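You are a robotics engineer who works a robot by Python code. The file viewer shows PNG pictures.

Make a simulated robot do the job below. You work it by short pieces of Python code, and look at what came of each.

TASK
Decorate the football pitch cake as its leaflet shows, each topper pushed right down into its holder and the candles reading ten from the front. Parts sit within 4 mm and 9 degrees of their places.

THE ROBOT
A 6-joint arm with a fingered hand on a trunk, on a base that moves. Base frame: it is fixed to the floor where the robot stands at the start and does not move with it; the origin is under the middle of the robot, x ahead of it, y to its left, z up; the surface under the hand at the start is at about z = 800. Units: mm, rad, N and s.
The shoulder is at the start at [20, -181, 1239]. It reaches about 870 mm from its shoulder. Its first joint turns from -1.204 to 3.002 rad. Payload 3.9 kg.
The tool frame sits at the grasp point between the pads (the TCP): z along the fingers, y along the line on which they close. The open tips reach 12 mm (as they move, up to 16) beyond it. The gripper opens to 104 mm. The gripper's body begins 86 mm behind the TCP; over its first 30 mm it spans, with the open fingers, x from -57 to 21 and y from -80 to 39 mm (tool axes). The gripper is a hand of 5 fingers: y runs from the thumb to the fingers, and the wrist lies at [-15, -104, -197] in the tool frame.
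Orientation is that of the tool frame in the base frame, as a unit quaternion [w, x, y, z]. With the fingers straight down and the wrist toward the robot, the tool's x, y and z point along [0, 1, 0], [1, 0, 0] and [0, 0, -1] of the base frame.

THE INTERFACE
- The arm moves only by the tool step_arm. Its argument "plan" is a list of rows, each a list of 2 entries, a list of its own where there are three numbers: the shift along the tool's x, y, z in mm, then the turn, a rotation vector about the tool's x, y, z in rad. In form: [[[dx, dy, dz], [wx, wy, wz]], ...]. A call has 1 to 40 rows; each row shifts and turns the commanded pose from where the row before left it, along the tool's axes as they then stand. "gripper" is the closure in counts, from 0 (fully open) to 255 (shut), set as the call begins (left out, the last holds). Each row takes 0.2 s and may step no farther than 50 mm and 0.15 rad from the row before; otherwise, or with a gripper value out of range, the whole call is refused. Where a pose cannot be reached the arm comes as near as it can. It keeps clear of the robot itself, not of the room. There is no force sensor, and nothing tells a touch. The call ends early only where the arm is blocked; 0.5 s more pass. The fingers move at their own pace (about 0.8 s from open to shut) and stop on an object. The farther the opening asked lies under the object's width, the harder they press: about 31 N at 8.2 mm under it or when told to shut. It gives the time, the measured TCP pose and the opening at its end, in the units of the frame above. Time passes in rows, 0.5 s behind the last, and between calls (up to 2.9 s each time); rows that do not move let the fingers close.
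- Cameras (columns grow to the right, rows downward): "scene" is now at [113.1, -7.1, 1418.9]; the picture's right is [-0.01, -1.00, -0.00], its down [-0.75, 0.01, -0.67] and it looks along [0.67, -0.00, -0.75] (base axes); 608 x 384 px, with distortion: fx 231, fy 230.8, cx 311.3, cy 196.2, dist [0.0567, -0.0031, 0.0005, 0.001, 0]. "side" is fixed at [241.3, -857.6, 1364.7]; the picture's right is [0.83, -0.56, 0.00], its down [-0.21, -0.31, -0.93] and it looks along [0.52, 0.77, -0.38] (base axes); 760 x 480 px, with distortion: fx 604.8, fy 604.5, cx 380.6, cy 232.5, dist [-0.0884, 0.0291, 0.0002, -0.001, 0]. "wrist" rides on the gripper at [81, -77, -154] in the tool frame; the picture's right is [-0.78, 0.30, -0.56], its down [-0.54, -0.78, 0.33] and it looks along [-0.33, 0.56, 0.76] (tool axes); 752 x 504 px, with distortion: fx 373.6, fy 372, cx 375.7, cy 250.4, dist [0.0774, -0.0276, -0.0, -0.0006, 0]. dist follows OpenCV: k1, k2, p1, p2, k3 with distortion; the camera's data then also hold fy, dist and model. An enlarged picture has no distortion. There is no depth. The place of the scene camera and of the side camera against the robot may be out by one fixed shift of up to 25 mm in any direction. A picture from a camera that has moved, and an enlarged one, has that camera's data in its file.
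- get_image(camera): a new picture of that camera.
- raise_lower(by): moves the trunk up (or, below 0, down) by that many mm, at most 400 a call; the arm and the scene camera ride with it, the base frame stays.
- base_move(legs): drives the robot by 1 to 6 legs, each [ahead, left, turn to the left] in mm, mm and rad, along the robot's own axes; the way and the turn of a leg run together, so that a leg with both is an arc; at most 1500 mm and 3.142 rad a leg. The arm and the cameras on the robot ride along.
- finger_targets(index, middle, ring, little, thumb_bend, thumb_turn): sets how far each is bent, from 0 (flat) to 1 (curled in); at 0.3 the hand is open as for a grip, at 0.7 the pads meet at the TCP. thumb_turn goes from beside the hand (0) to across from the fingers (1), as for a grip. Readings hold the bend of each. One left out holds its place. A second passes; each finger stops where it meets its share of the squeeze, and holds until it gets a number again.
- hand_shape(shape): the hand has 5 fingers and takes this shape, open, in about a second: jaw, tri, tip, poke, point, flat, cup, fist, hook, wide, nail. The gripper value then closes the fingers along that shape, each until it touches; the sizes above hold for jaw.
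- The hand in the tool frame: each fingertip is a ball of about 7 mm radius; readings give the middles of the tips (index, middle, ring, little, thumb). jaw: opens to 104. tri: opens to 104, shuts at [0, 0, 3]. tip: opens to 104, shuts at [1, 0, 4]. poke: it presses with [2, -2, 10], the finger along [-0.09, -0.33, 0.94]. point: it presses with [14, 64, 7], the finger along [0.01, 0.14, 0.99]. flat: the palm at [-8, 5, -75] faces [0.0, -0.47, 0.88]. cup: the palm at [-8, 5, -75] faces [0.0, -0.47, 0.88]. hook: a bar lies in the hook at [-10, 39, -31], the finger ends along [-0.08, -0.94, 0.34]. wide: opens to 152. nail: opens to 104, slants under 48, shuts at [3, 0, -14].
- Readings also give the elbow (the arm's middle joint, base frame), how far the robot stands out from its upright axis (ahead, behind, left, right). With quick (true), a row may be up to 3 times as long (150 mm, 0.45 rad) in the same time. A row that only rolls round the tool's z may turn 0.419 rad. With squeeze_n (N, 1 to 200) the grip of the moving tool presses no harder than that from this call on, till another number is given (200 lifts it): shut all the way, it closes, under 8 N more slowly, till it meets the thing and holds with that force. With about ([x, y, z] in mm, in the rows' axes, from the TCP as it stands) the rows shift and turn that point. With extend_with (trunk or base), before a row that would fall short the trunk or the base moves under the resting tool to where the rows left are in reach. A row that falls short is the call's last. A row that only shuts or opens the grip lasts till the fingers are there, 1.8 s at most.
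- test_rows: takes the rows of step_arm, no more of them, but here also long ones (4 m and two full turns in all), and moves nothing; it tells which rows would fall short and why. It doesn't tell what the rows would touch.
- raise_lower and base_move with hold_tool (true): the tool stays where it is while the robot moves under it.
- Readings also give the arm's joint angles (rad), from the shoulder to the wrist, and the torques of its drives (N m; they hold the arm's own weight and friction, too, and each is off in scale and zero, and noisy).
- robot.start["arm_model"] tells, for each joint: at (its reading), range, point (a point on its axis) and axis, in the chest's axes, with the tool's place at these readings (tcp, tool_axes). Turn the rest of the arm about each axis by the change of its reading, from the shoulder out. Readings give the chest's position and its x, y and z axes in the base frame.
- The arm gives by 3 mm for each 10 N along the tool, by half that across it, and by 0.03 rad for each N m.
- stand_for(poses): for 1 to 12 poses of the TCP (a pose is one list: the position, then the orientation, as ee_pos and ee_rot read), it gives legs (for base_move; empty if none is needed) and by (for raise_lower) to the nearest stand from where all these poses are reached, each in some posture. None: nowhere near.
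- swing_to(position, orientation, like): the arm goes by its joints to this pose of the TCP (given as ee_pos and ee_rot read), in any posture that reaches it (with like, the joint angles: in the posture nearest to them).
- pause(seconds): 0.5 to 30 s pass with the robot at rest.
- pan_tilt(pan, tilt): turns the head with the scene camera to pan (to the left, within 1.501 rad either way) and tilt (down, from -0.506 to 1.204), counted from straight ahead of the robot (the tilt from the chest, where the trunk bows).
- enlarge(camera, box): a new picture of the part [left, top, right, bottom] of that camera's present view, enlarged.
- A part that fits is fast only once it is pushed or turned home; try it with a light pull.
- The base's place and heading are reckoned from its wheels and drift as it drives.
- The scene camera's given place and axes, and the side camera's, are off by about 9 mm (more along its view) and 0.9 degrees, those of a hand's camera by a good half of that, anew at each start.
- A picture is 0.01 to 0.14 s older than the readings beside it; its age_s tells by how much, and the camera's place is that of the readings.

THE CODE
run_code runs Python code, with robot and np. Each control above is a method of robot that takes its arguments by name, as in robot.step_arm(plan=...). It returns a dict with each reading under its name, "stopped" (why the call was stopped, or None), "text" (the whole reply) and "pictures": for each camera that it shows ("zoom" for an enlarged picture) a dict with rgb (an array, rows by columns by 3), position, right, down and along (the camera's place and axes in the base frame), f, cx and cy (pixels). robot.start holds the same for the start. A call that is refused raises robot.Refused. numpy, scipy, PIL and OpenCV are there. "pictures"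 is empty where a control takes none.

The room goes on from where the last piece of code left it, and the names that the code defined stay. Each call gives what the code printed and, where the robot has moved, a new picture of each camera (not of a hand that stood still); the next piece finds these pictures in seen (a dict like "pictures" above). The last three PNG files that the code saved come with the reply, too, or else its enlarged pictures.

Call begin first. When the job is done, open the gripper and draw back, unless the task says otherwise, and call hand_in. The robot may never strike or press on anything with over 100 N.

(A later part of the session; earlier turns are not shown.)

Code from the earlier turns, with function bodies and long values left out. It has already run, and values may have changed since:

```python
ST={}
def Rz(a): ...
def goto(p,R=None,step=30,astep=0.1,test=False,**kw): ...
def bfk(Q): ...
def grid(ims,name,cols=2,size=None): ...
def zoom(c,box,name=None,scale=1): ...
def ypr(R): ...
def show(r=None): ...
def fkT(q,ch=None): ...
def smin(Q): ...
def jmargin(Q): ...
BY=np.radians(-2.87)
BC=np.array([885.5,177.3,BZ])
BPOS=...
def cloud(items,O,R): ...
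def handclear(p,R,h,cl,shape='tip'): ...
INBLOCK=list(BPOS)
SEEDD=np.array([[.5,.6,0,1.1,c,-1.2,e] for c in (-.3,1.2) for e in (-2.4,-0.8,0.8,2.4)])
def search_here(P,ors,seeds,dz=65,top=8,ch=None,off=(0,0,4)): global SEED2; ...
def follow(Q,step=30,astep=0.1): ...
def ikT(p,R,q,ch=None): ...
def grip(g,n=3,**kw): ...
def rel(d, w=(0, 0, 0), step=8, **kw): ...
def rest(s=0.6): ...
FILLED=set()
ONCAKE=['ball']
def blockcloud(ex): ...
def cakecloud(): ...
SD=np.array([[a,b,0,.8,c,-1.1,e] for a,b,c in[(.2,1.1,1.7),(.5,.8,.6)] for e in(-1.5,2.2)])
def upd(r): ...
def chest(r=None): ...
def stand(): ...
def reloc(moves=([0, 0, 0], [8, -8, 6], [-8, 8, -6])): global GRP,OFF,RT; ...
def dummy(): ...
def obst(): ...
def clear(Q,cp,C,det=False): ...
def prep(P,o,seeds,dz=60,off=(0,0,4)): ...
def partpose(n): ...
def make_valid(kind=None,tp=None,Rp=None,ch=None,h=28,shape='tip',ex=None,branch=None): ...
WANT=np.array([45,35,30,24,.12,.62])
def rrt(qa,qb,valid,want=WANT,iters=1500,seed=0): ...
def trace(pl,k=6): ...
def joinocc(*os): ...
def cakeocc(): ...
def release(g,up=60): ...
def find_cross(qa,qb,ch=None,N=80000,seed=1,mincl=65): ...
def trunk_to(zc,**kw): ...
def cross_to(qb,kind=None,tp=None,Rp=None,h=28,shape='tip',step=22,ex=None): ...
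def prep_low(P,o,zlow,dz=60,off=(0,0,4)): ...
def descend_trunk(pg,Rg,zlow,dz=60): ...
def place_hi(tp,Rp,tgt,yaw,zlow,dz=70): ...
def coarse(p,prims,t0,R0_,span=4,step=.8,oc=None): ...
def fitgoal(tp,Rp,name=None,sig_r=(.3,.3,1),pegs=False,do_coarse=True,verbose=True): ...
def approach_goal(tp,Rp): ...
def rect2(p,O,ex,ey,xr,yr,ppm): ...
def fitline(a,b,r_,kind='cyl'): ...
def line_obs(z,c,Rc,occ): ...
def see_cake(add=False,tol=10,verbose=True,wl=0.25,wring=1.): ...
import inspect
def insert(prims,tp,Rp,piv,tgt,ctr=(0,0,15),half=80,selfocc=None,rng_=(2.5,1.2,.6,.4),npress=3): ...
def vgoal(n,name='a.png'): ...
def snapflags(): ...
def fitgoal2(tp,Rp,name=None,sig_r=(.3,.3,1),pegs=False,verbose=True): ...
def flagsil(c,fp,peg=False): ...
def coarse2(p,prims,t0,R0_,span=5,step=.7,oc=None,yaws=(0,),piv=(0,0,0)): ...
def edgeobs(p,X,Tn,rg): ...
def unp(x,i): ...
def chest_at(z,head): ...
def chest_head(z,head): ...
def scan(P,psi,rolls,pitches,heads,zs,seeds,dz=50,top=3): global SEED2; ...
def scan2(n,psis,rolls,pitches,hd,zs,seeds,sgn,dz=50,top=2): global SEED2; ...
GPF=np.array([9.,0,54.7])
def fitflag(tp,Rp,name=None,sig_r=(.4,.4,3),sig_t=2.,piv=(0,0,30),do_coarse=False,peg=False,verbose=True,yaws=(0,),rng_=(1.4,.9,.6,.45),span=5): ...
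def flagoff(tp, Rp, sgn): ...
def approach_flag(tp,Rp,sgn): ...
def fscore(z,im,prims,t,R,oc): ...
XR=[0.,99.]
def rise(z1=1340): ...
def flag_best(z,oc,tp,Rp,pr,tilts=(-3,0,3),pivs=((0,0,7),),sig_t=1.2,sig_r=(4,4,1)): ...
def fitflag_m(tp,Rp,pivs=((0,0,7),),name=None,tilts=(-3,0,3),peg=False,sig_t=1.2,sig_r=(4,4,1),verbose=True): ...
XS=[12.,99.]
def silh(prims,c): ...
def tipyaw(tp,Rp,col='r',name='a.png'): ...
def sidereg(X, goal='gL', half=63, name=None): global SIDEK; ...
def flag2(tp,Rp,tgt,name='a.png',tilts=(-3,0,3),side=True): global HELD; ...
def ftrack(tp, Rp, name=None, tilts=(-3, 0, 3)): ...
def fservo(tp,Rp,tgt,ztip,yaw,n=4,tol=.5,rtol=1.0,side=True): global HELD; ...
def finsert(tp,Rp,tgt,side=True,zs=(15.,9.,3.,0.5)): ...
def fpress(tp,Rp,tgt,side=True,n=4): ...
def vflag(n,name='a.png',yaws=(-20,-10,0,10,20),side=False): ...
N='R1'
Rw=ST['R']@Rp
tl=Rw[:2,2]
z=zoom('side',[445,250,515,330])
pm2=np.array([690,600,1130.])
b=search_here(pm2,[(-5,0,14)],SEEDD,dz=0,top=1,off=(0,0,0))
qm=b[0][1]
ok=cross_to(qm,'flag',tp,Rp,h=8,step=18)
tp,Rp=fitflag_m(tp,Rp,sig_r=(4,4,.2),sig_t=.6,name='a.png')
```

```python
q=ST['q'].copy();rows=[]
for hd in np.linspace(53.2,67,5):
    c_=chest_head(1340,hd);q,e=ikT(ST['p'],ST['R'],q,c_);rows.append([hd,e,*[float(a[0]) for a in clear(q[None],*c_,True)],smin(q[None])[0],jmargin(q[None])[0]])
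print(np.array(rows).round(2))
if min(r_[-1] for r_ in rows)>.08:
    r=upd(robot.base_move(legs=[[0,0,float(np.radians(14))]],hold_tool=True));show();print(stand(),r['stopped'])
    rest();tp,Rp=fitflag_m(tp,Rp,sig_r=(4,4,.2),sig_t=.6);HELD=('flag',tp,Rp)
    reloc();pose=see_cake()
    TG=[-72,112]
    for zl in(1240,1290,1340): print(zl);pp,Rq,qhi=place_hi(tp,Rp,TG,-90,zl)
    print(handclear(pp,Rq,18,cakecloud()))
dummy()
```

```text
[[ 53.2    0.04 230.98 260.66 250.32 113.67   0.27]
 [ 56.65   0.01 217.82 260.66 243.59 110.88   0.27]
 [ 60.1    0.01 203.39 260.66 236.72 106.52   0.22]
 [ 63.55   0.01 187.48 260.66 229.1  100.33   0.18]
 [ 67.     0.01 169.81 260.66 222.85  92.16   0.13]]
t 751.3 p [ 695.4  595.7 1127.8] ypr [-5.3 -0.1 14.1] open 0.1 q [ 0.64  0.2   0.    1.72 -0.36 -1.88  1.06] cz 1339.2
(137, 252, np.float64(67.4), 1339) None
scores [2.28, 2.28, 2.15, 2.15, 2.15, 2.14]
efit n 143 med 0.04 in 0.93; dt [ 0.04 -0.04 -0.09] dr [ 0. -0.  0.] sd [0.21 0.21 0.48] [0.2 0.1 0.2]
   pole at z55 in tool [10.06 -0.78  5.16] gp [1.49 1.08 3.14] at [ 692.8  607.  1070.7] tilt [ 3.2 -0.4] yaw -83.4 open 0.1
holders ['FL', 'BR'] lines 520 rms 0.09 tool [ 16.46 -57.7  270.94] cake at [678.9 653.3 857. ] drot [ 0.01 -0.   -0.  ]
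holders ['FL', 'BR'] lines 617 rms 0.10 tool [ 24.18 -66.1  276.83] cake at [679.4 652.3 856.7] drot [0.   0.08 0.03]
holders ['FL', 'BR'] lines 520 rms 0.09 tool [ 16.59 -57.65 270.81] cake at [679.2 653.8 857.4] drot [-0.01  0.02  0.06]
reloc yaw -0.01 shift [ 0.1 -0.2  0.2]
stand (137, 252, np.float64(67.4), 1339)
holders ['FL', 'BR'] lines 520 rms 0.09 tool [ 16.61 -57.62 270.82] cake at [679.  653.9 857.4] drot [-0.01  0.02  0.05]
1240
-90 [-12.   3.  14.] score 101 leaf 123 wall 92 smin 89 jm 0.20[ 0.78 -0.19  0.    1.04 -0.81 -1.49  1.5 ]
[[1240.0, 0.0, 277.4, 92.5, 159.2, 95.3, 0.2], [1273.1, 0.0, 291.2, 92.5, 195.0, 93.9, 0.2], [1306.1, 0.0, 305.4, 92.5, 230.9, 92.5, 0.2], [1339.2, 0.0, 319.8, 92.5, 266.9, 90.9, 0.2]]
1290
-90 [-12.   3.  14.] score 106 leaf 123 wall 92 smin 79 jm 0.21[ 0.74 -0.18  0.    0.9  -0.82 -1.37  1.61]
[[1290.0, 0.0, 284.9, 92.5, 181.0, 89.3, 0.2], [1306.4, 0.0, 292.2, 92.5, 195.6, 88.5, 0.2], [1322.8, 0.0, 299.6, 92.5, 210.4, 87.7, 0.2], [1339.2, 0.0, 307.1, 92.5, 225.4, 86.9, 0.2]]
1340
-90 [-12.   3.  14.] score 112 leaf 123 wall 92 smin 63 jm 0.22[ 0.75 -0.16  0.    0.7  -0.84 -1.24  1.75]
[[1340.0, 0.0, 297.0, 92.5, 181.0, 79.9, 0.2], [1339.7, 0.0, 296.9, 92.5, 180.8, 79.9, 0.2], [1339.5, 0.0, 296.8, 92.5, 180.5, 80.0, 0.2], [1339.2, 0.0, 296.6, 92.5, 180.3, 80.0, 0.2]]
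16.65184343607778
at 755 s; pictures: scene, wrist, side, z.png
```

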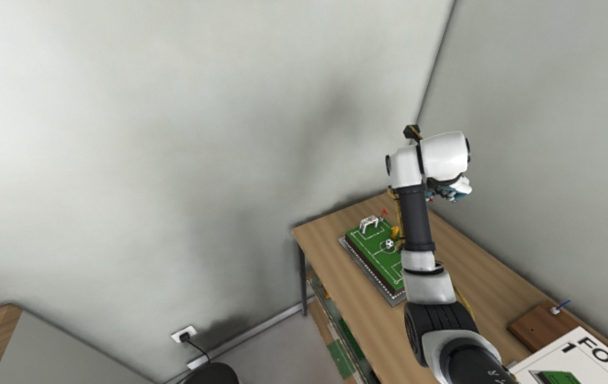

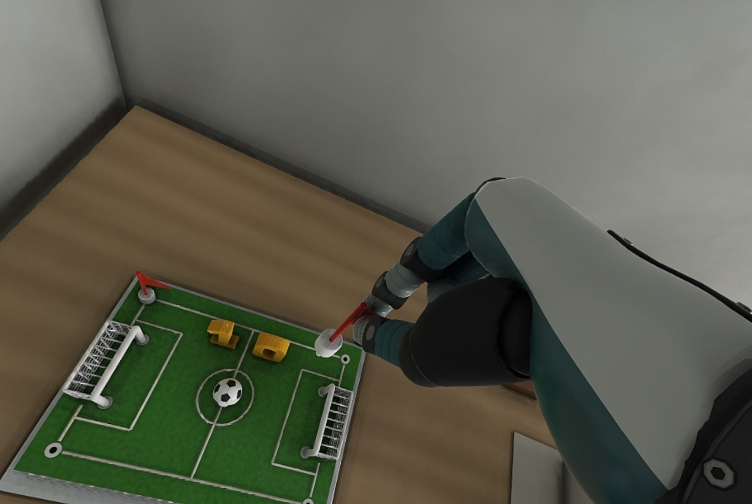

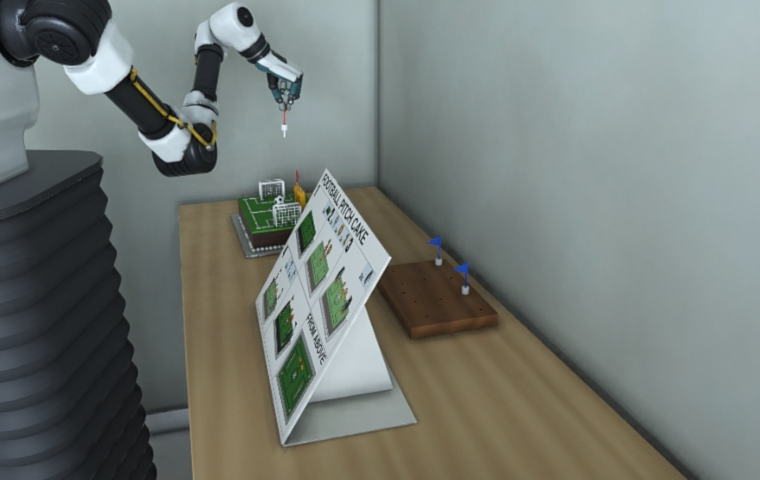

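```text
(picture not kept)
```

```python
pl=rrt(ST['q'].copy(),ikT(pp+[0,0,150],Rq,qhi)[0],make_valid('flag',tp,Rp,h=8,branch=-1));ok=follow(pl[2],step=18,astep=.09);print(ok)
goto(pp+[0,0,60],Rq,12);rest();show()
XR[:]=[0,0];XS[:]=[99,99]
zs=sidereg(np.array([-30,104,40.]))
tp,Rp=flag2(tp,Rp,TG);tipyaw(tp,Rp,name='b.png')
```

```text
path n 12 min leaf/wall/hand/smin/jm/down [179.23  93.46  70.    89.7    0.15   0.97] ends [168.4 261.8  70.   92.9   0.1   1. ] [252.3  93.5  75.   89.7   0.2   1. ]
True
t 761.8 p [602.8 754.9 974.8] ypr [-12.    3.   13.9] open 0.1 q [ 0.75 -0.18  0.    0.9  -0.82 -1.4   1.6 ] cz 1340.8
efit n 215 med 0.01 in 0.80; dt [ 0.05  0.   -0.01] dr [-0.  0.  0.] sd [0.04 0.05 0.04] [0. 0. 0.]
efit n 140 med 0.07 in 0.95; efit n 98 med 0.06 in 0.90; dt [ 0.69 -0.46 -1.64] dr [-0.3  0.1  0. ] sd [0.04 0.05 0.13] [0.1 0.1 0.2]
tip [-1.51 -0.12 42.28] seat [-1.41 -0.1  60.28] tilt [0.3 0.1] yaw -90.1
   gp in tool [1.03 1.81 4.45]
pole offset px -1.1
model yaw -90.1 view az -96.5
at 762 s; pictures: scene, wrist, side, a.png, b.png
```

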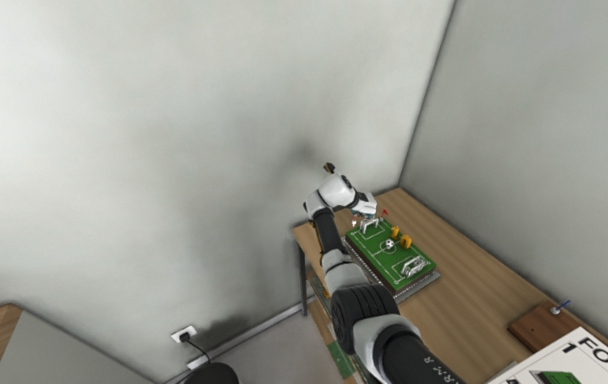

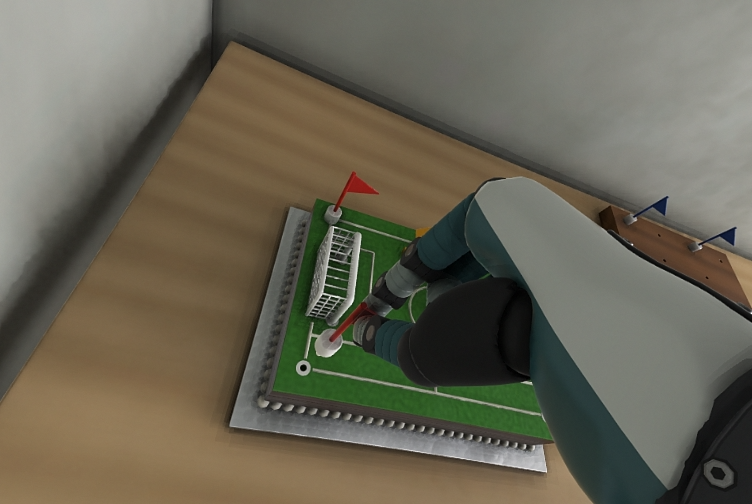

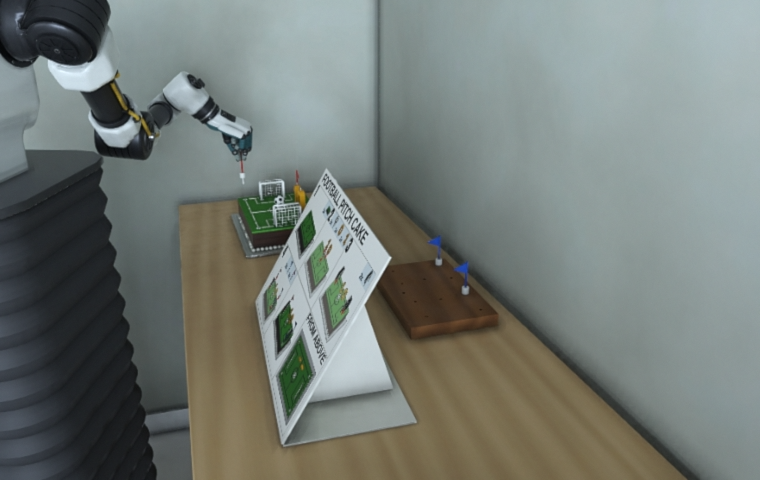

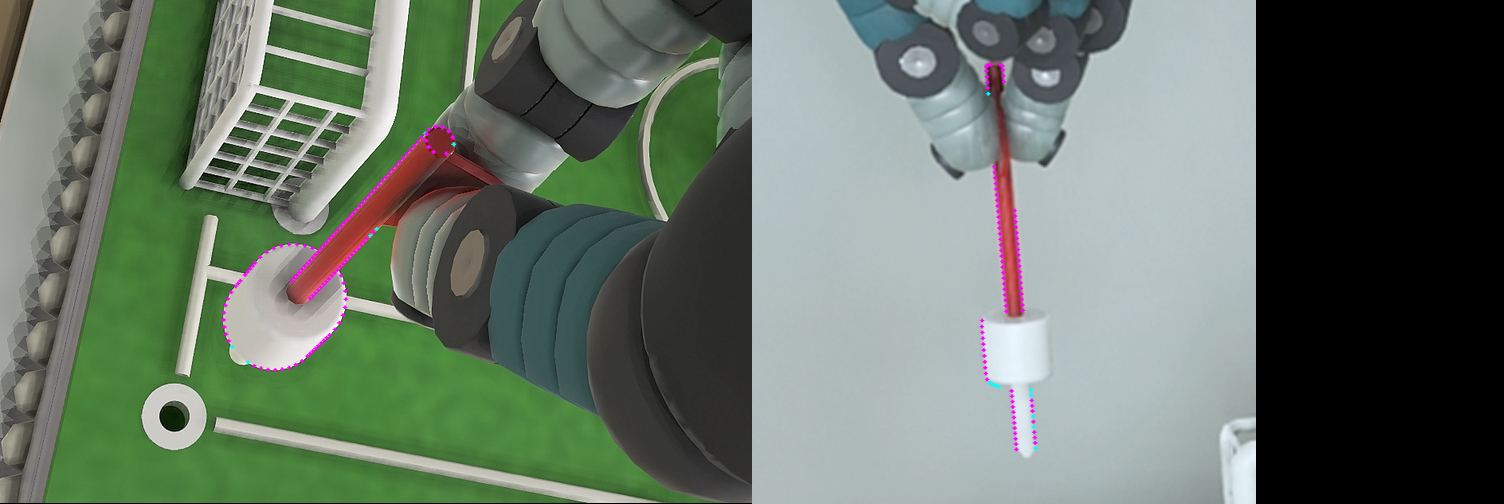

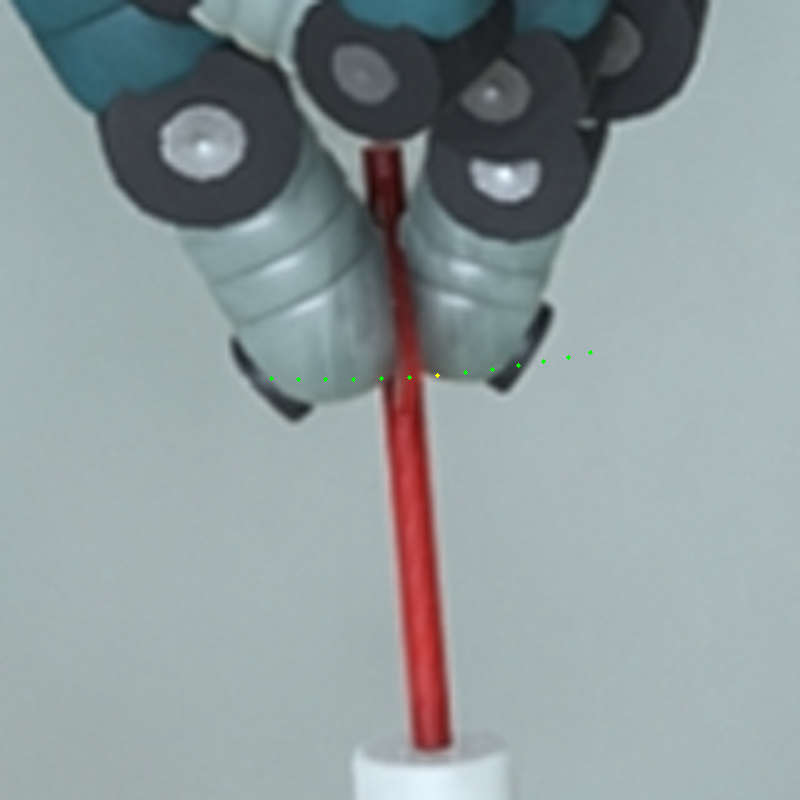

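```python
Rp=Rp@Rz(np.radians(-4.7));HELD=('flag',tp,Rp)
tp,Rp=fservo(tp,Rp,TG,20.,-90,n=1)
tp,Rp=fservo(tp,Rp,TG,3.,-90)
tipyaw(tp,Rp,name='b.png');tp,Rp=flag2(tp,Rp,TG)
```

```text
tip [-1.48 -0.16 42.19] seat [-1.38 -0.13 60.19] tilt [0.3 0.1] yaw -94.8
   gp in tool [0.9  1.1  4.46]
tip [-0.52 -1.26 21.  ] seat [-0.44 -1.06 39.  ] tilt [0.3 0.6] yaw -90.1
   gp in tool [1.72 1.07 3.52]
tip [-0.52 -1.27 20.94] seat [-0.43 -1.07 38.94] tilt [0.3 0.6] yaw -90.1
   gp in tool [1.7  1.07 3.58]
tip [0.28 0.27 2.63] seat [ 0.27  0.25 20.63] tilt [-0.  -0.1] yaw -90.1
   gp in tool [1.21 0.77 3.42]
pole offset px 0.4
model yaw -90.1 view az -96.5
efit n 141 med 0.06 in 0.96; efit n 127 med 0.08 in 0.86; dt [ 0.24 -0.13 -0.34] dr [-0.2  0.1  0. ] sd [0.04 0.04 0.12] [0.1 0.1 0.2]
tip [0.28 0.29 2.61] seat [ 0.27  0.26 20.61] tilt [-0.  -0.1] yaw -90.1
   gp in tool [1.19 0.78 3.46]
at 766 s; pictures: scene, wrist, side, b.png, a.png
```

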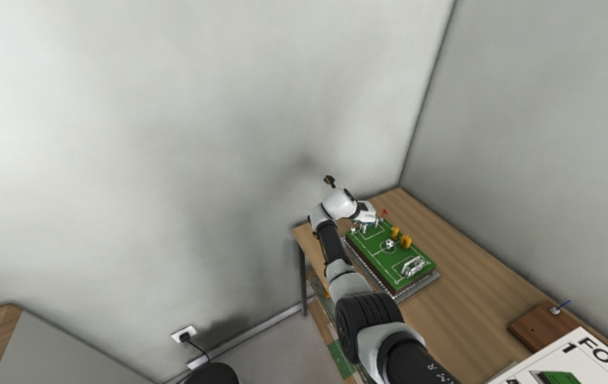

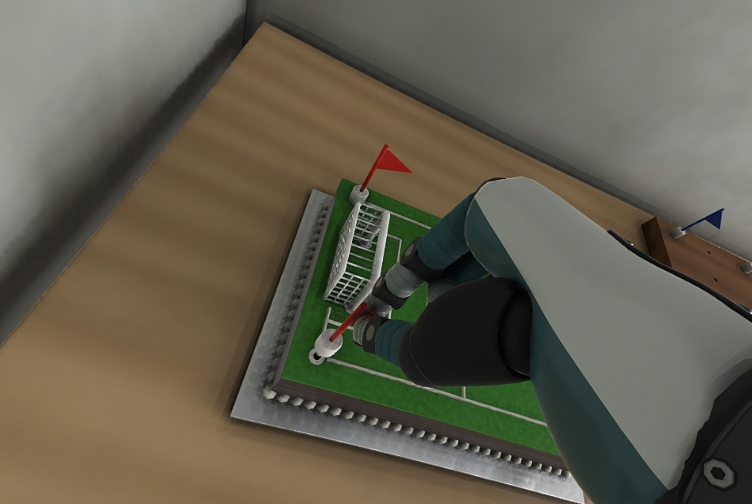

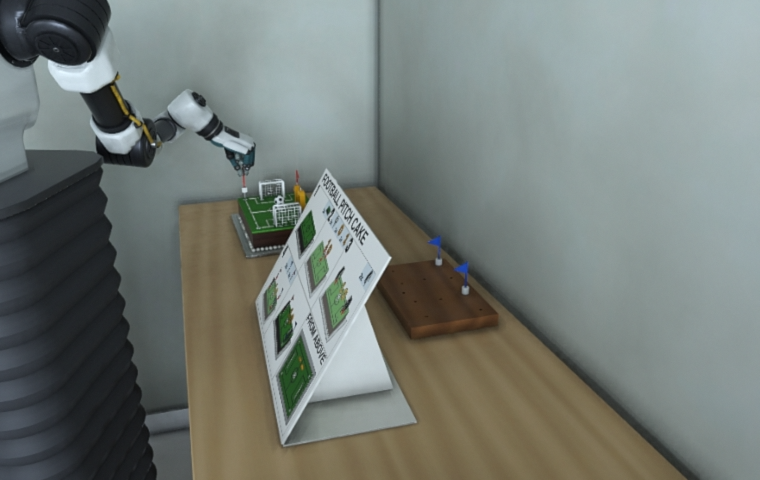

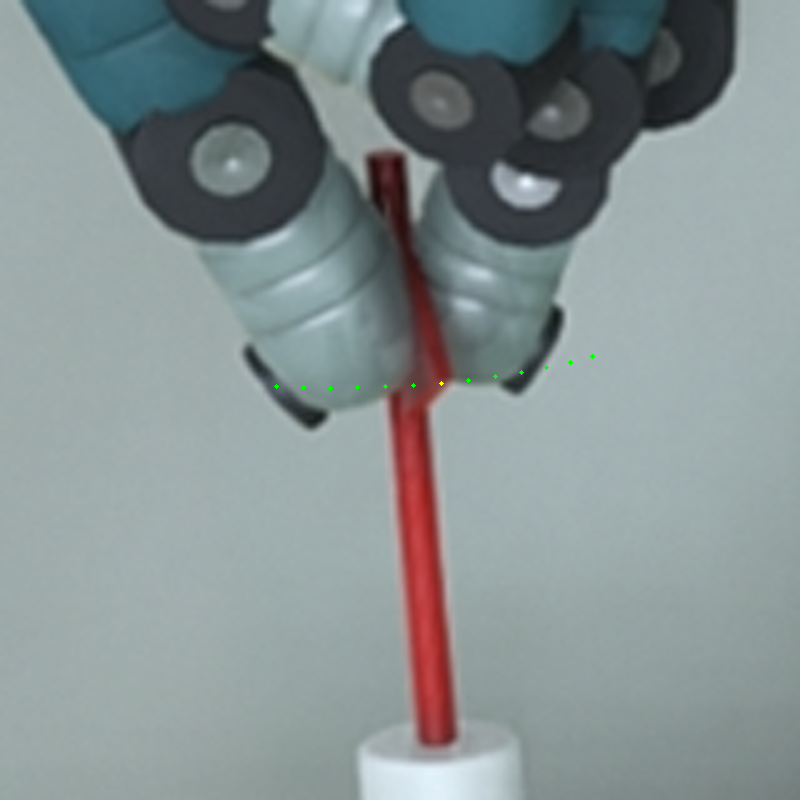

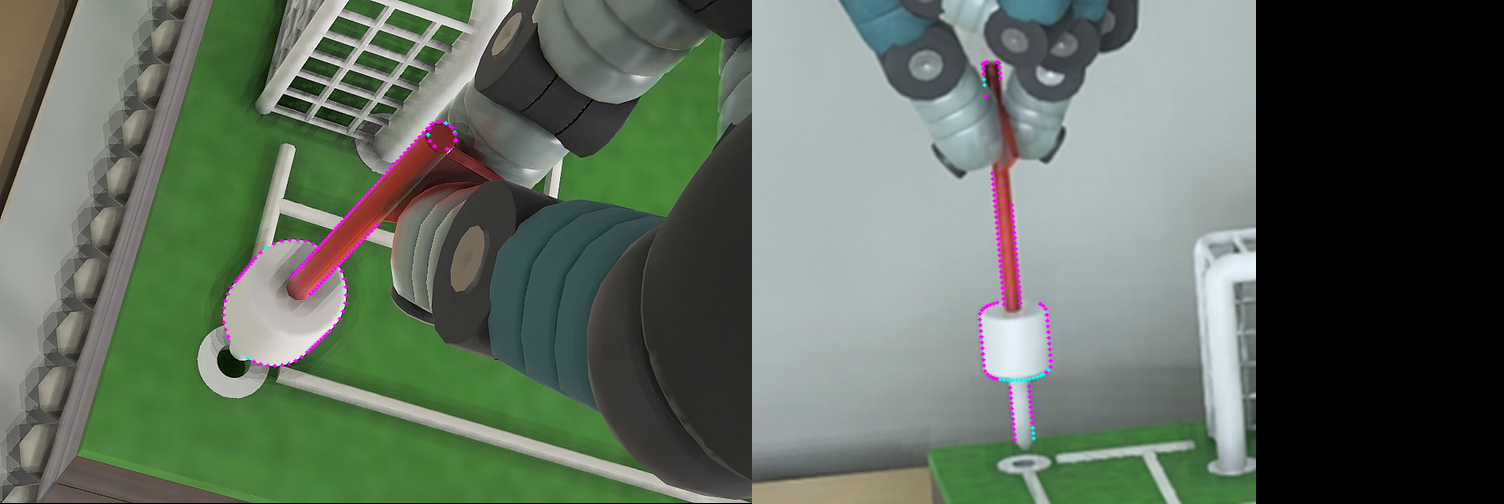

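```python
FILLED.add('FL');pose=see_cake()
ok,tp,Rp=finsert(tp,Rp,TG);print(ok)
if ok: tp,Rp=fpress(tp,Rp,TG,n=3)
tipyaw(tp,Rp,name='b.png');tp,Rp=flag2(tp,Rp,TG)
```

```text
holders [] lines 59 rms 0.04 tool [-72.97 101.29  78.28] cake at [679.2 653.2 857. ] drot [-0.01  0.01 -0.01]
tip [0.28 0.25 2.59] seat [ 0.27  0.22 20.59] tilt [-0.  -0.1] yaw -90.1
   gp in tool [1.19 0.77 3.47]
      tq 17.03 7.68
tip [ 0.53 -0.23 -2.98] seat [ 0.59 -0.26 15.02] tilt [ 0.2 -0.1] yaw -90.1
   gp in tool [1.08 0.86 3.88]
      tq 17.19 7.36
tip [-1.01  0.23 -9.35] seat [-1.01  0.23  8.65] tilt [-0.  0.] yaw -90.1
   gp in tool [1.22 0.8  3.66]
      tq 17.19 6.94
tip [  0.58  -0.6  -14.99] seat [ 0.53 -0.59  3.01] tilt [-0.2  0. ] yaw -90.2
   gp in tool [0.8  0.54 3.15]
      tq 16.72 7.32
tip [  0.61  -0.36 -17.27] seat [ 0.47 -0.29  0.73] tilt [-0.4  0.2] yaw -90.1
   gp in tool [0.77 0.54 3.17]
      tq 17.28 7.43
True
tip [  0.61   0.2  -18.18] seat [ 0.49  0.26 -0.18] tilt [-0.4  0.2] yaw -90.1
   gp in tool [0.91 0.7  3.12]
      tool z 57.33 tq 17.34 7.54
tip [  0.51   0.45 -18.79] seat [ 0.41  0.51 -0.79] tilt [-0.3  0.2] yaw -90.1
   gp in tool [0.86 0.86 3.26]
      tool z 56.83 tq 17.09 7.45
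tip [  0.3    0.84 -18.88] seat [ 0.28  0.84 -0.88] tilt [-0.1 -0. ] yaw -90.1
   gp in tool [0.91 0.99 3.03]
      tool z 56.45 tq 15.89 6.64
pole offset px -1.8
model yaw -90.1 view az -96.5
efit n 144 med 0.05 in 0.94; efit n 112 med 0.06 in 0.90; dt [ 0.15 -0.08 -0.35] dr [-0.2  0.1 -0. ] sd [0.04 0.04 0.09] [0.1 0.1 0.2]
tip [  0.23   0.86 -18.89] seat [ 0.22  0.85 -0.89] tilt [-0. -0.] yaw -90.1
   gp in tool [0.92 0.97 3.05]
at 776 s; pictures: scene, wrist, side, b.png, a.png
```

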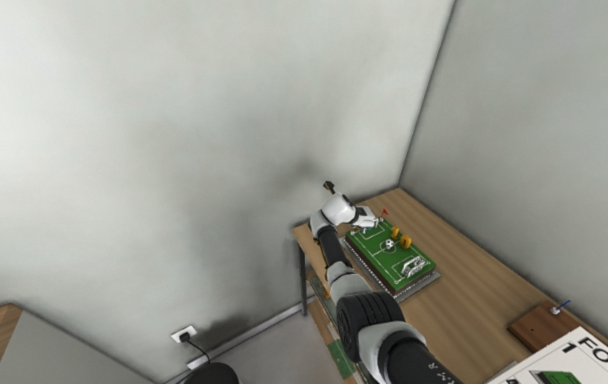

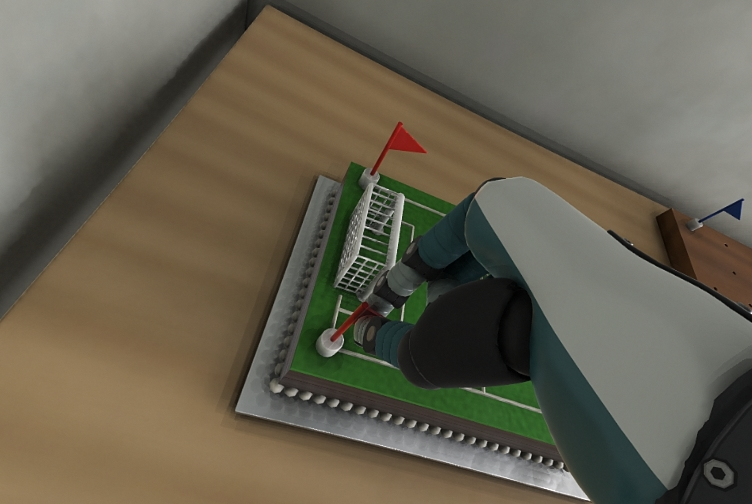

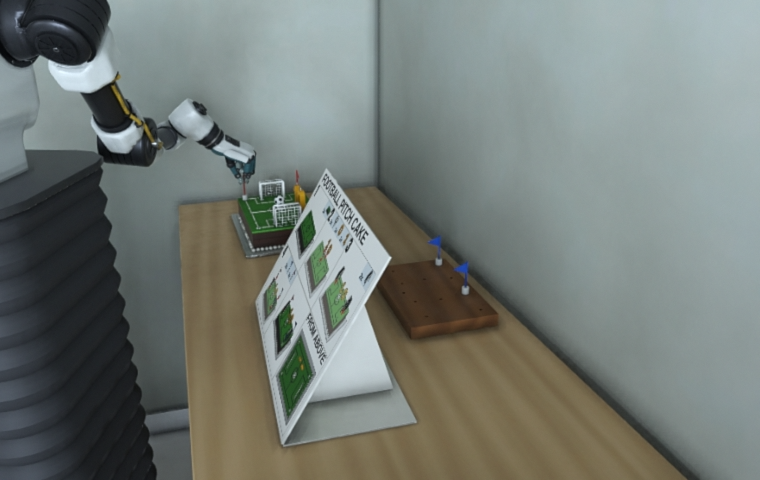

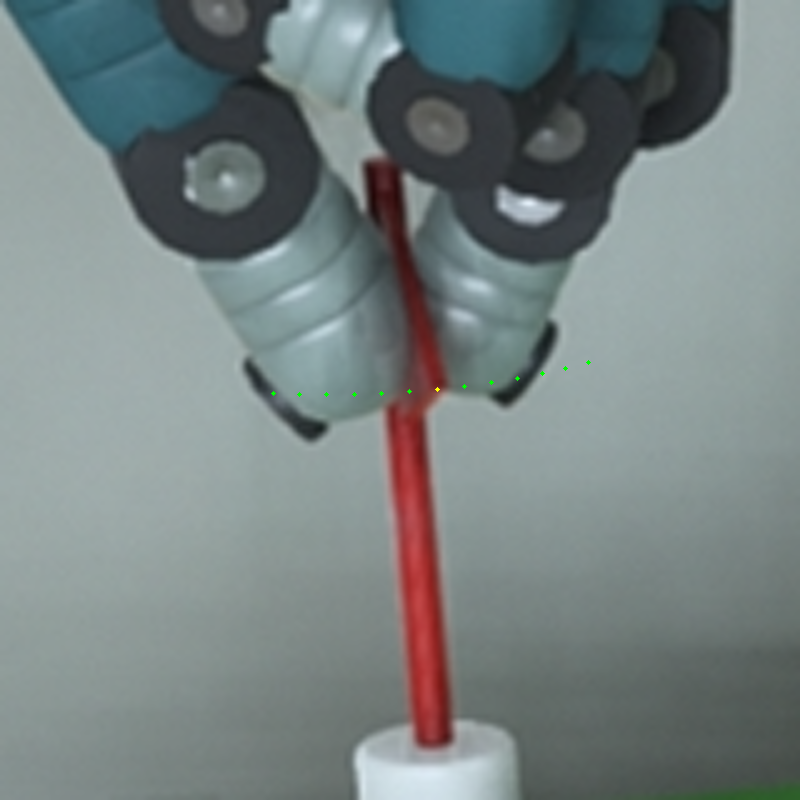

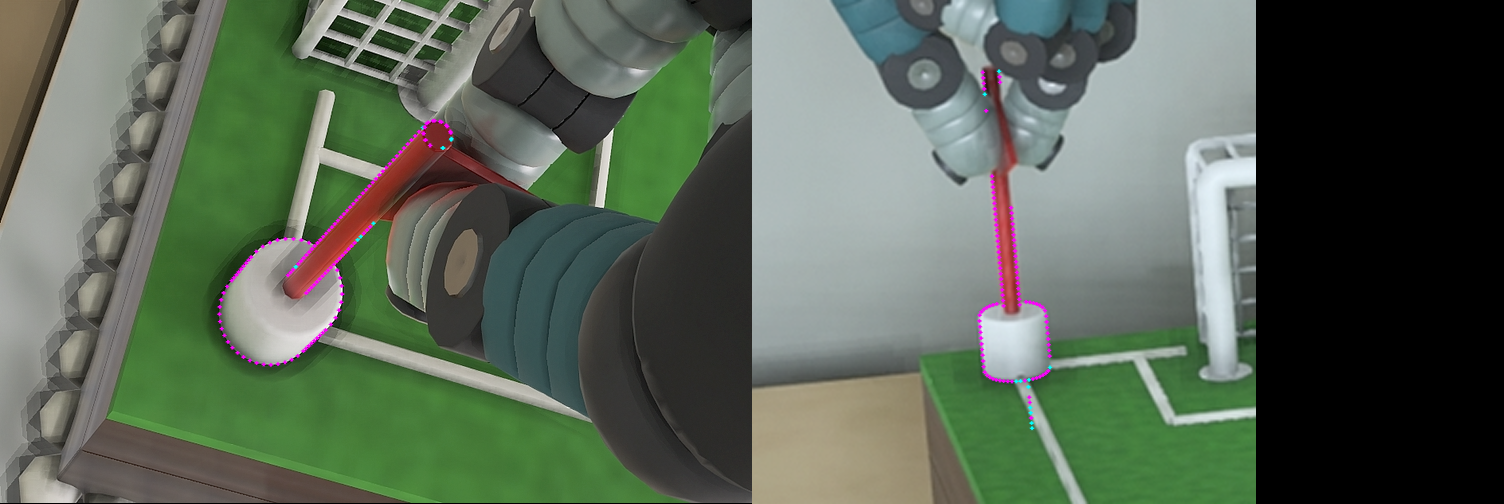

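```python
rel([0,0,0.8],step=1.);rest()
grip(240,3);grip(205,4);rest();show();HELD=None
t1,R1=vflag('FL')
rel([0,0,24],step=3);rel([0,0,70],step=12);rest();ONCAKE.append('FL');OB=obst()
t1,R1=vflag('FL')
print(stand())
scan2('B2',(80,87.1,94),(-28,-26,-24,-22,-20,-18,-16),(0,),stand()[2],(1290,1315,1340),SD,1,dz=60,top=3)
```

```text
t 781.0 p [604.8 755.1 912.5] ypr [-7.3  3.2 14. ] open 18.6 q [ 0.71 -0.16  0.    0.78 -0.82 -1.21  1.64] cz 1340.8
efit n 190 med 0.05 in 0.99; dt [ 0.11 -0.09 -0.24] dr [ 0.1 -0.   0. ] sd [0.25 0.21 0.6 ] [0.2 0.1 0.3]
tip [ -0.18   0.6  -17.9 ] seat [-0.19  0.62  0.1 ] tilt [-0.   0.1] yaw -92.2
efit n 189 med 0.05 in 0.93; dt [ 0.11 -0.07 -0.28] dr [ 0.   0.  -0.1] sd [0.25 0.17 0.68] [0.1 0.1 0.3]
tip [ -0.15   0.55 -17.82] seat [-0.13  0.58  0.18] tilt [0.1 0.1] yaw -92.7
(137, 252, np.float64(67.4), 1341)
  head 67.4 psi 80 (1340, 0, -16) score 42 leaf 42 wall 45 smin 28 jm 0.75 [ 0.13  1.08  0.    0.79  1.64 -0.78 -1.28] det -1
  head 67.4 psi 80 (1340, 0, -18) score 41 leaf 41 wall 47 smin 30 jm 0.83 [ 0.05  1.09  0.    0.86  1.64 -0.71 -1.24] det -1
  head 67.4 psi 80 (1315, 0, -16) score 41 leaf 41 wall 45 smin 20 jm 0.81 [-0.01  1.17  0.    0.93  1.72 -0.74 -1.18] det -1
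  head 67.4 psi 87.1 (1340, 0, -18) score 44 leaf 44 wall 49 smin 21 jm 0.65 [ 0.21  1.07  0.    0.68  1.69 -0.87 -1.52] det -1
  head 67.4 psi 87.1 (1315, 0, -20) score 44 leaf 44 wall 51 smin 19 jm 0.66 [-0.03  1.18  0.    0.92  1.82 -0.73 -1.39] det -1
  head 67.4 psi 87.1 (1340, 0, -24) score 44 leaf 44 wall 54 smin 26 jm 0.80 [-0.04  1.12  0.    0.91  1.77 -0.65 -1.44] det -1
  head 67.4 psi 94 (1340, 0, -28) score 46 leaf 46 wall 59 smin 26 jm 0.62 [-0.04  1.13  0.    0.87  1.91 -0.67 -1.7 ] det -1
  head 67.4 psi 94 (1315, 0, -24) score 46 leaf 46 wall 56 smin 20 jm 0.51 [-0.04  1.19  0.    0.89  1.93 -0.75 -1.61] det -1
  head 67.4 psi 94 (1340, 0, -26) score 46 leaf 46 wall 58 smin 28 jm 0.71 [ 0.03  1.11  0.    0.82  1.87 -0.74 -1.69] det -1
at 785 s; pictures: scene, wrist, side, a.png
```

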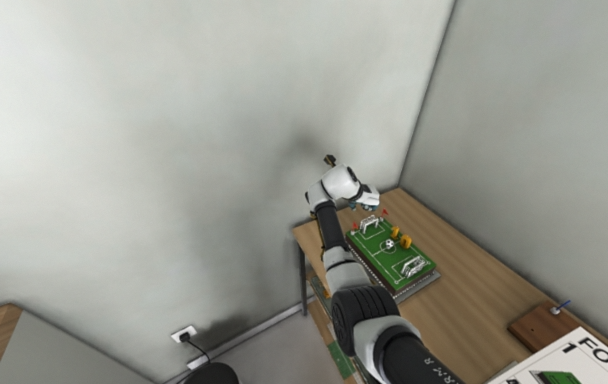

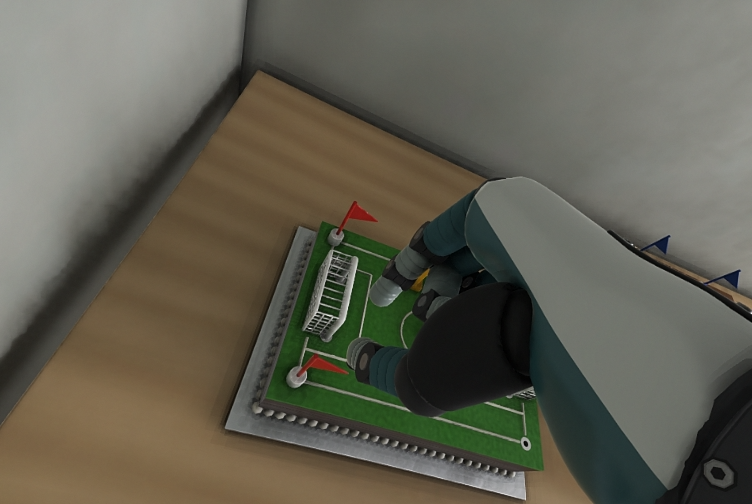

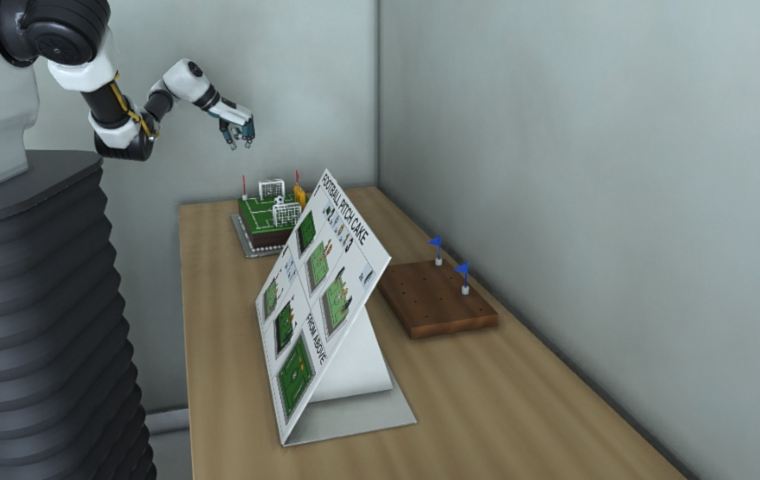

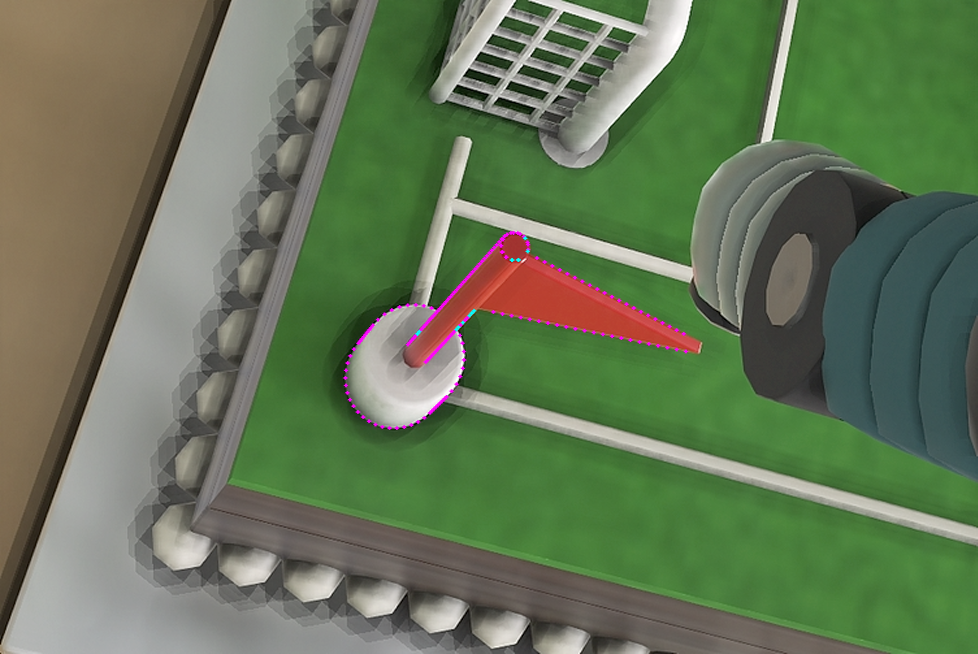

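```python
PINF=np.array([0.7,-0.8,3.6]);grip(184,3)
N='B2';O,Rw=partpose(N);o=(85,0,-20.5)
Pg=O+Rz(np.radians(o[0]+90))@GPF;pg,Rg,qg,qpre=prep(Pg,o,SD,dz=70,off=PINF)
print('hand clear',[round(handclear(pg+[0,0,s],Rg,22,blockcloud(N)),1) for s in(0,20,40)],handclear(pg,Rg,22,cloud([BPOS[N]],BC,Rz(BY))))
q=qg;rows=[]
for s in np.linspace(-4,120,9):
    q,e=ikT(pg+[0,0,s],Rg,q);rows.append([s,e,*[float(a[0]) for a in clear(q[None],*chest(),True)],smin(q[None])[0],jmargin(q[None])[0]])
print(np.array(rows).round(1))
pl=rrt(ST['q'].copy(),qpre,make_valid(h=22,branch=-1),iters=1000)
```

```text
(85, 0, -20.5) score 43 leaf 43 wall 50 smin 26 jm 0.80 [ 0.06  1.09  0.    0.84  1.71 -0.73 -1.4 ]
hand clear [np.float64(98.0), np.float64(101.4), np.float64(108.1)] 12.572635830985483
[[ -4.    0.   39.3  49.9  68.1  29.6   0.8]
 [ 11.5   0.   53.3  49.9  83.6  32.9   0.9]
 [ 27.    0.   63.   49.9  99.1  34.3   0.9]
 [ 42.5   0.   58.9  49.9 114.6  33.7   1. ]
 [ 58.    0.   57.4  49.9 130.1  30.4   0.9]
 [ 73.5   0.   58.6  49.9 145.6  24.3   0.8]
 [ 89.    0.   62.4  49.9 161.1  16.4   0.6]
 [104.5   0.   68.6  49.9 176.6   7.7   0.3]
 [120.   51.1  79.9  48.8 192.1   4.    0.1]]
path n 50 min leaf/wall/hand/smin/jm/down [45.28 46.09 31.81 25.86  0.25  0.94] ends [162.7  99.9  70.   88.5   0.2   1. ] [61.6 46.1 47.6 25.9  0.9  0.9]
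at 786 s; pictures: scene, wrist, side
```

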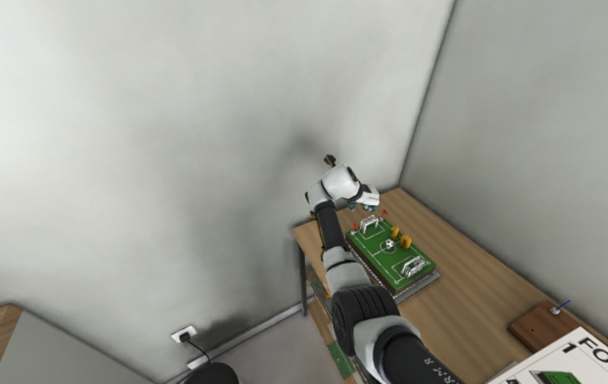

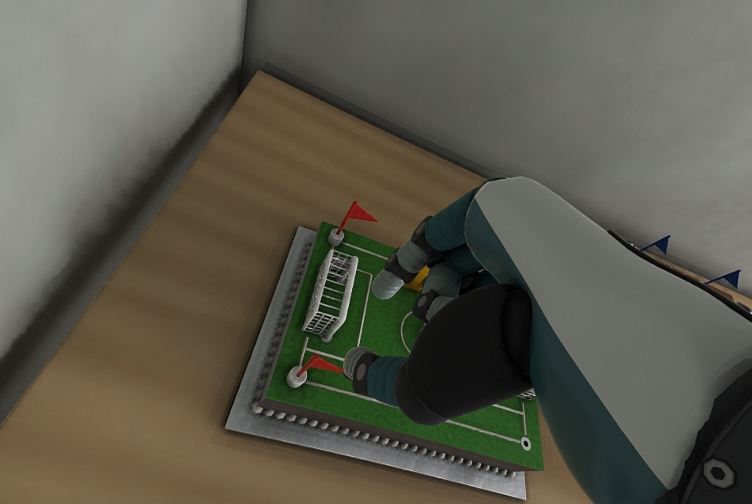

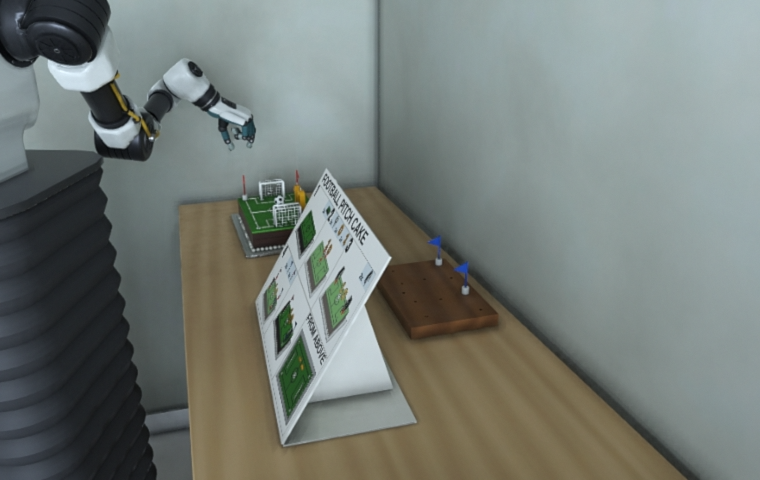

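```python
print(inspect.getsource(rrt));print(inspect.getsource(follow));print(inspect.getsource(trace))
def showpath(Q,v,k=3):
    Q=np.array(Q);V=v(Q)
    for q,vv in list(zip(Q,V))[::k]:
        p_,R_=fkT(q)[:2];print(p_.round(),ypr(R_).round(),vv.round(1))
print(type(pl),len(pl),[np.shape(a) for a in pl[:2]])
```

```text
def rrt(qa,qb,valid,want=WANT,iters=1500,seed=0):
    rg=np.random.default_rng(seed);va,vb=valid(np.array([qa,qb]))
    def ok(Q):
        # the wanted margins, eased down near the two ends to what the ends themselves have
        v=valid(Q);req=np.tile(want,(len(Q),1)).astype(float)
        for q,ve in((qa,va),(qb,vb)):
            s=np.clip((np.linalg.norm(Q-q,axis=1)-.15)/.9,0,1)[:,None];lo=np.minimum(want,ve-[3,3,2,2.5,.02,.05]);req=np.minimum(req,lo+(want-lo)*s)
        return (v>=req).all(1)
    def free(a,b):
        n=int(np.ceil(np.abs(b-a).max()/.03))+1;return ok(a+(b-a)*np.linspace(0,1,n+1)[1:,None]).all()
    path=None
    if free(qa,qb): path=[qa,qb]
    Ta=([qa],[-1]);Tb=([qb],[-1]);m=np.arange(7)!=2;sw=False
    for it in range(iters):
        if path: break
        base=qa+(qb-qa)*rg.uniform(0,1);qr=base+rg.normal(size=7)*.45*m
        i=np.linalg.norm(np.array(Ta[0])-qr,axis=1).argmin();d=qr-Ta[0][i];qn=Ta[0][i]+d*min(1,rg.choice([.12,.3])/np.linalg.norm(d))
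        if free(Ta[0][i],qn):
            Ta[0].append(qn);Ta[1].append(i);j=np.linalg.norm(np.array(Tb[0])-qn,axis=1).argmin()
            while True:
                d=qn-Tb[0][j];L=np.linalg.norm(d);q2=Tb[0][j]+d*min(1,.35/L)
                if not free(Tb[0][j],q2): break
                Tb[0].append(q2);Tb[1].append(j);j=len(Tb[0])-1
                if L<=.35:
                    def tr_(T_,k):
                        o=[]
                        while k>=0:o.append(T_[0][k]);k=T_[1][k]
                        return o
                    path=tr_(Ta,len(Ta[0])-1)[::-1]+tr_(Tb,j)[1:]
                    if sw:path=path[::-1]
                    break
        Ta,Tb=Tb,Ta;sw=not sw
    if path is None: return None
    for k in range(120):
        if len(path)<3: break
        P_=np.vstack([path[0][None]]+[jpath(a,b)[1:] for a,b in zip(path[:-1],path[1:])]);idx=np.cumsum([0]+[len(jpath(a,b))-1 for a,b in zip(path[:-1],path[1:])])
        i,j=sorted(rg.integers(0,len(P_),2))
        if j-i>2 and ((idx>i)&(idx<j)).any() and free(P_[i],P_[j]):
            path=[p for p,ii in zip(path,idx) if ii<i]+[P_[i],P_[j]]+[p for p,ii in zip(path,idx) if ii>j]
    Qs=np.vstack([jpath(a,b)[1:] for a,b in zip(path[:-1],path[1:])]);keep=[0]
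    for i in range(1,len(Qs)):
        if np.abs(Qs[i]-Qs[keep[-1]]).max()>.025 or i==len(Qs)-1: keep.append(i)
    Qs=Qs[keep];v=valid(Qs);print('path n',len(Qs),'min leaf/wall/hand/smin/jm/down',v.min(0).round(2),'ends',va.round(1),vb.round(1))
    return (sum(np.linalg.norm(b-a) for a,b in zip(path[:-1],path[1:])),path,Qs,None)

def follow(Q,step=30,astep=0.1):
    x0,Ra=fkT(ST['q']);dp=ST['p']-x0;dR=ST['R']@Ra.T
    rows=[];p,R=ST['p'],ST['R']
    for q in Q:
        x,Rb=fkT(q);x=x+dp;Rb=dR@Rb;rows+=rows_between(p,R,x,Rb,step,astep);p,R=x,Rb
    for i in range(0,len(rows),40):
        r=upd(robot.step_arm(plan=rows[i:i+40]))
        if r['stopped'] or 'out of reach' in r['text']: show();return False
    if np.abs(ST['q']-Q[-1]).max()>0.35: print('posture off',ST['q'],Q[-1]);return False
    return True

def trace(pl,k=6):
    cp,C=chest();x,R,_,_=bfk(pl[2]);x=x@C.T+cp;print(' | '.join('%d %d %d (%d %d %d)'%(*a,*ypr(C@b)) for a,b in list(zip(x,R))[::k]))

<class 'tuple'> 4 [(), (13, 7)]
at 786 s; pictures: none, as the robot has not moved
```

```python
def showpath(pl,v,k=3):
    cp,C=chest();x,R,_,_=bfk(pl[2]);x=x@C.T+cp;V=v(pl[2])
    for a,b,vv,q in list(zip(x,R,V,pl[2]))[::k]: print(a.round(),ypr(C@b).round(),vv.round(1),q.round(2))
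print(WANT);showpath(pl,make_valid(h=22,branch=-1))
```

```text
[45.   35.   30.   24.    0.12  0.62]
[ 615.  751. 1008.] [-7.  3. 14.] [158.5 106.7  70.   89.7   0.3   1. ] [ 0.74 -0.15  0.    1.04 -0.76 -1.41  1.42]
[652. 727. 992.] [-3.  2. 12.] [147.4 131.2  66.8  93.    0.4   1. ] [ 0.71 -0.05  0.    1.08 -0.61 -1.38  1.3 ]
[686. 700. 976.] [ 3. -1. 10.] [147.7 160.5  49.5  95.8   0.5   1. ] [ 0.68  0.06  0.    1.12 -0.44 -1.36  1.15]
[718. 673. 968.] [ 9. -3.  9.] [133.  192.8  34.9  97.4   0.6   1. ] [ 0.65  0.17  0.    1.16 -0.26 -1.34  1.  ]
[746. 646. 964.] [16. -4.  8.] [127.7 223.9  32.8  96.9   0.7   1. ] [ 0.62  0.28  0.    1.19 -0.08 -1.32  0.84]
[773. 615. 961.] [23. -5.  7.] [109.7 193.8  44.2  92.9   0.7   1. ] [ 0.58  0.39  0.    1.22  0.1  -1.3   0.68]
[798. 578. 954.] [31. -6.  6.] [ 87.4 166.8  72.1  85.8   0.7   1. ] [ 0.53  0.5   0.    1.23  0.27 -1.27  0.51]
[820. 542. 954.] [39. -6.  4.] [ 73.2 143.2  75.   77.9   0.8   1. ] [ 0.48  0.61  0.    1.24  0.45 -1.24  0.34]
[841. 508. 960.] [46. -6.  3.] [ 52.6 123.2  75.   69.7   0.8   1. ] [ 0.44  0.73  0.    1.25  0.62 -1.22  0.17]
[859. 476. 971.] [54. -5.  1.] [ 47.2 106.5  75.   61.5   0.8   1. ] [ 0.39  0.84  0.    1.25  0.79 -1.19 -0.  ]
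[874. 441. 968.] [59. -6. -1.] [49.8 92.7 75.  54.5  0.9  1. ] [ 0.33  0.92  0.    1.23  0.92 -1.15 -0.15]
[880. 411. 951.] [65. -5. -2.] [50.2 89.2 75.  49.5  0.9  1. ] [ 0.24  0.99  0.    1.21  1.08 -1.07 -0.31]
[887. 381. 940.] [71. -4. -3.] [56.2 84.9 75.  44.6  1.   1. ] [ 0.14  1.07  0.    1.19  1.26 -0.97 -0.49]
[896. 352. 935.] [75. -3. -6.] [50.4 79.1 64.6 40.   1.1  1. ] [ 0.03  1.14  0.    1.16  1.44 -0.88 -0.67]
[909. 326. 936.] [ 79.  -1. -10.] [46.1 70.1 47.  35.8  1.1  1. ] [-0.07  1.22  0.    1.14  1.61 -0.78 -0.85]
[923. 304. 941.] [ 82.  -0. -14.] [52.8 59.6 41.2 31.7  1.   1. ] [-0.17  1.29  0.    1.12  1.78 -0.69 -1.02]
[937. 286. 948.] [ 84.   0. -19.] [59.4 49.5 45.2 27.4  0.9  0.9] [-0.27  1.35  0.    1.1   1.95 -0.61 -1.19]
at 786 s; pictures: none, as the robot has not moved
```

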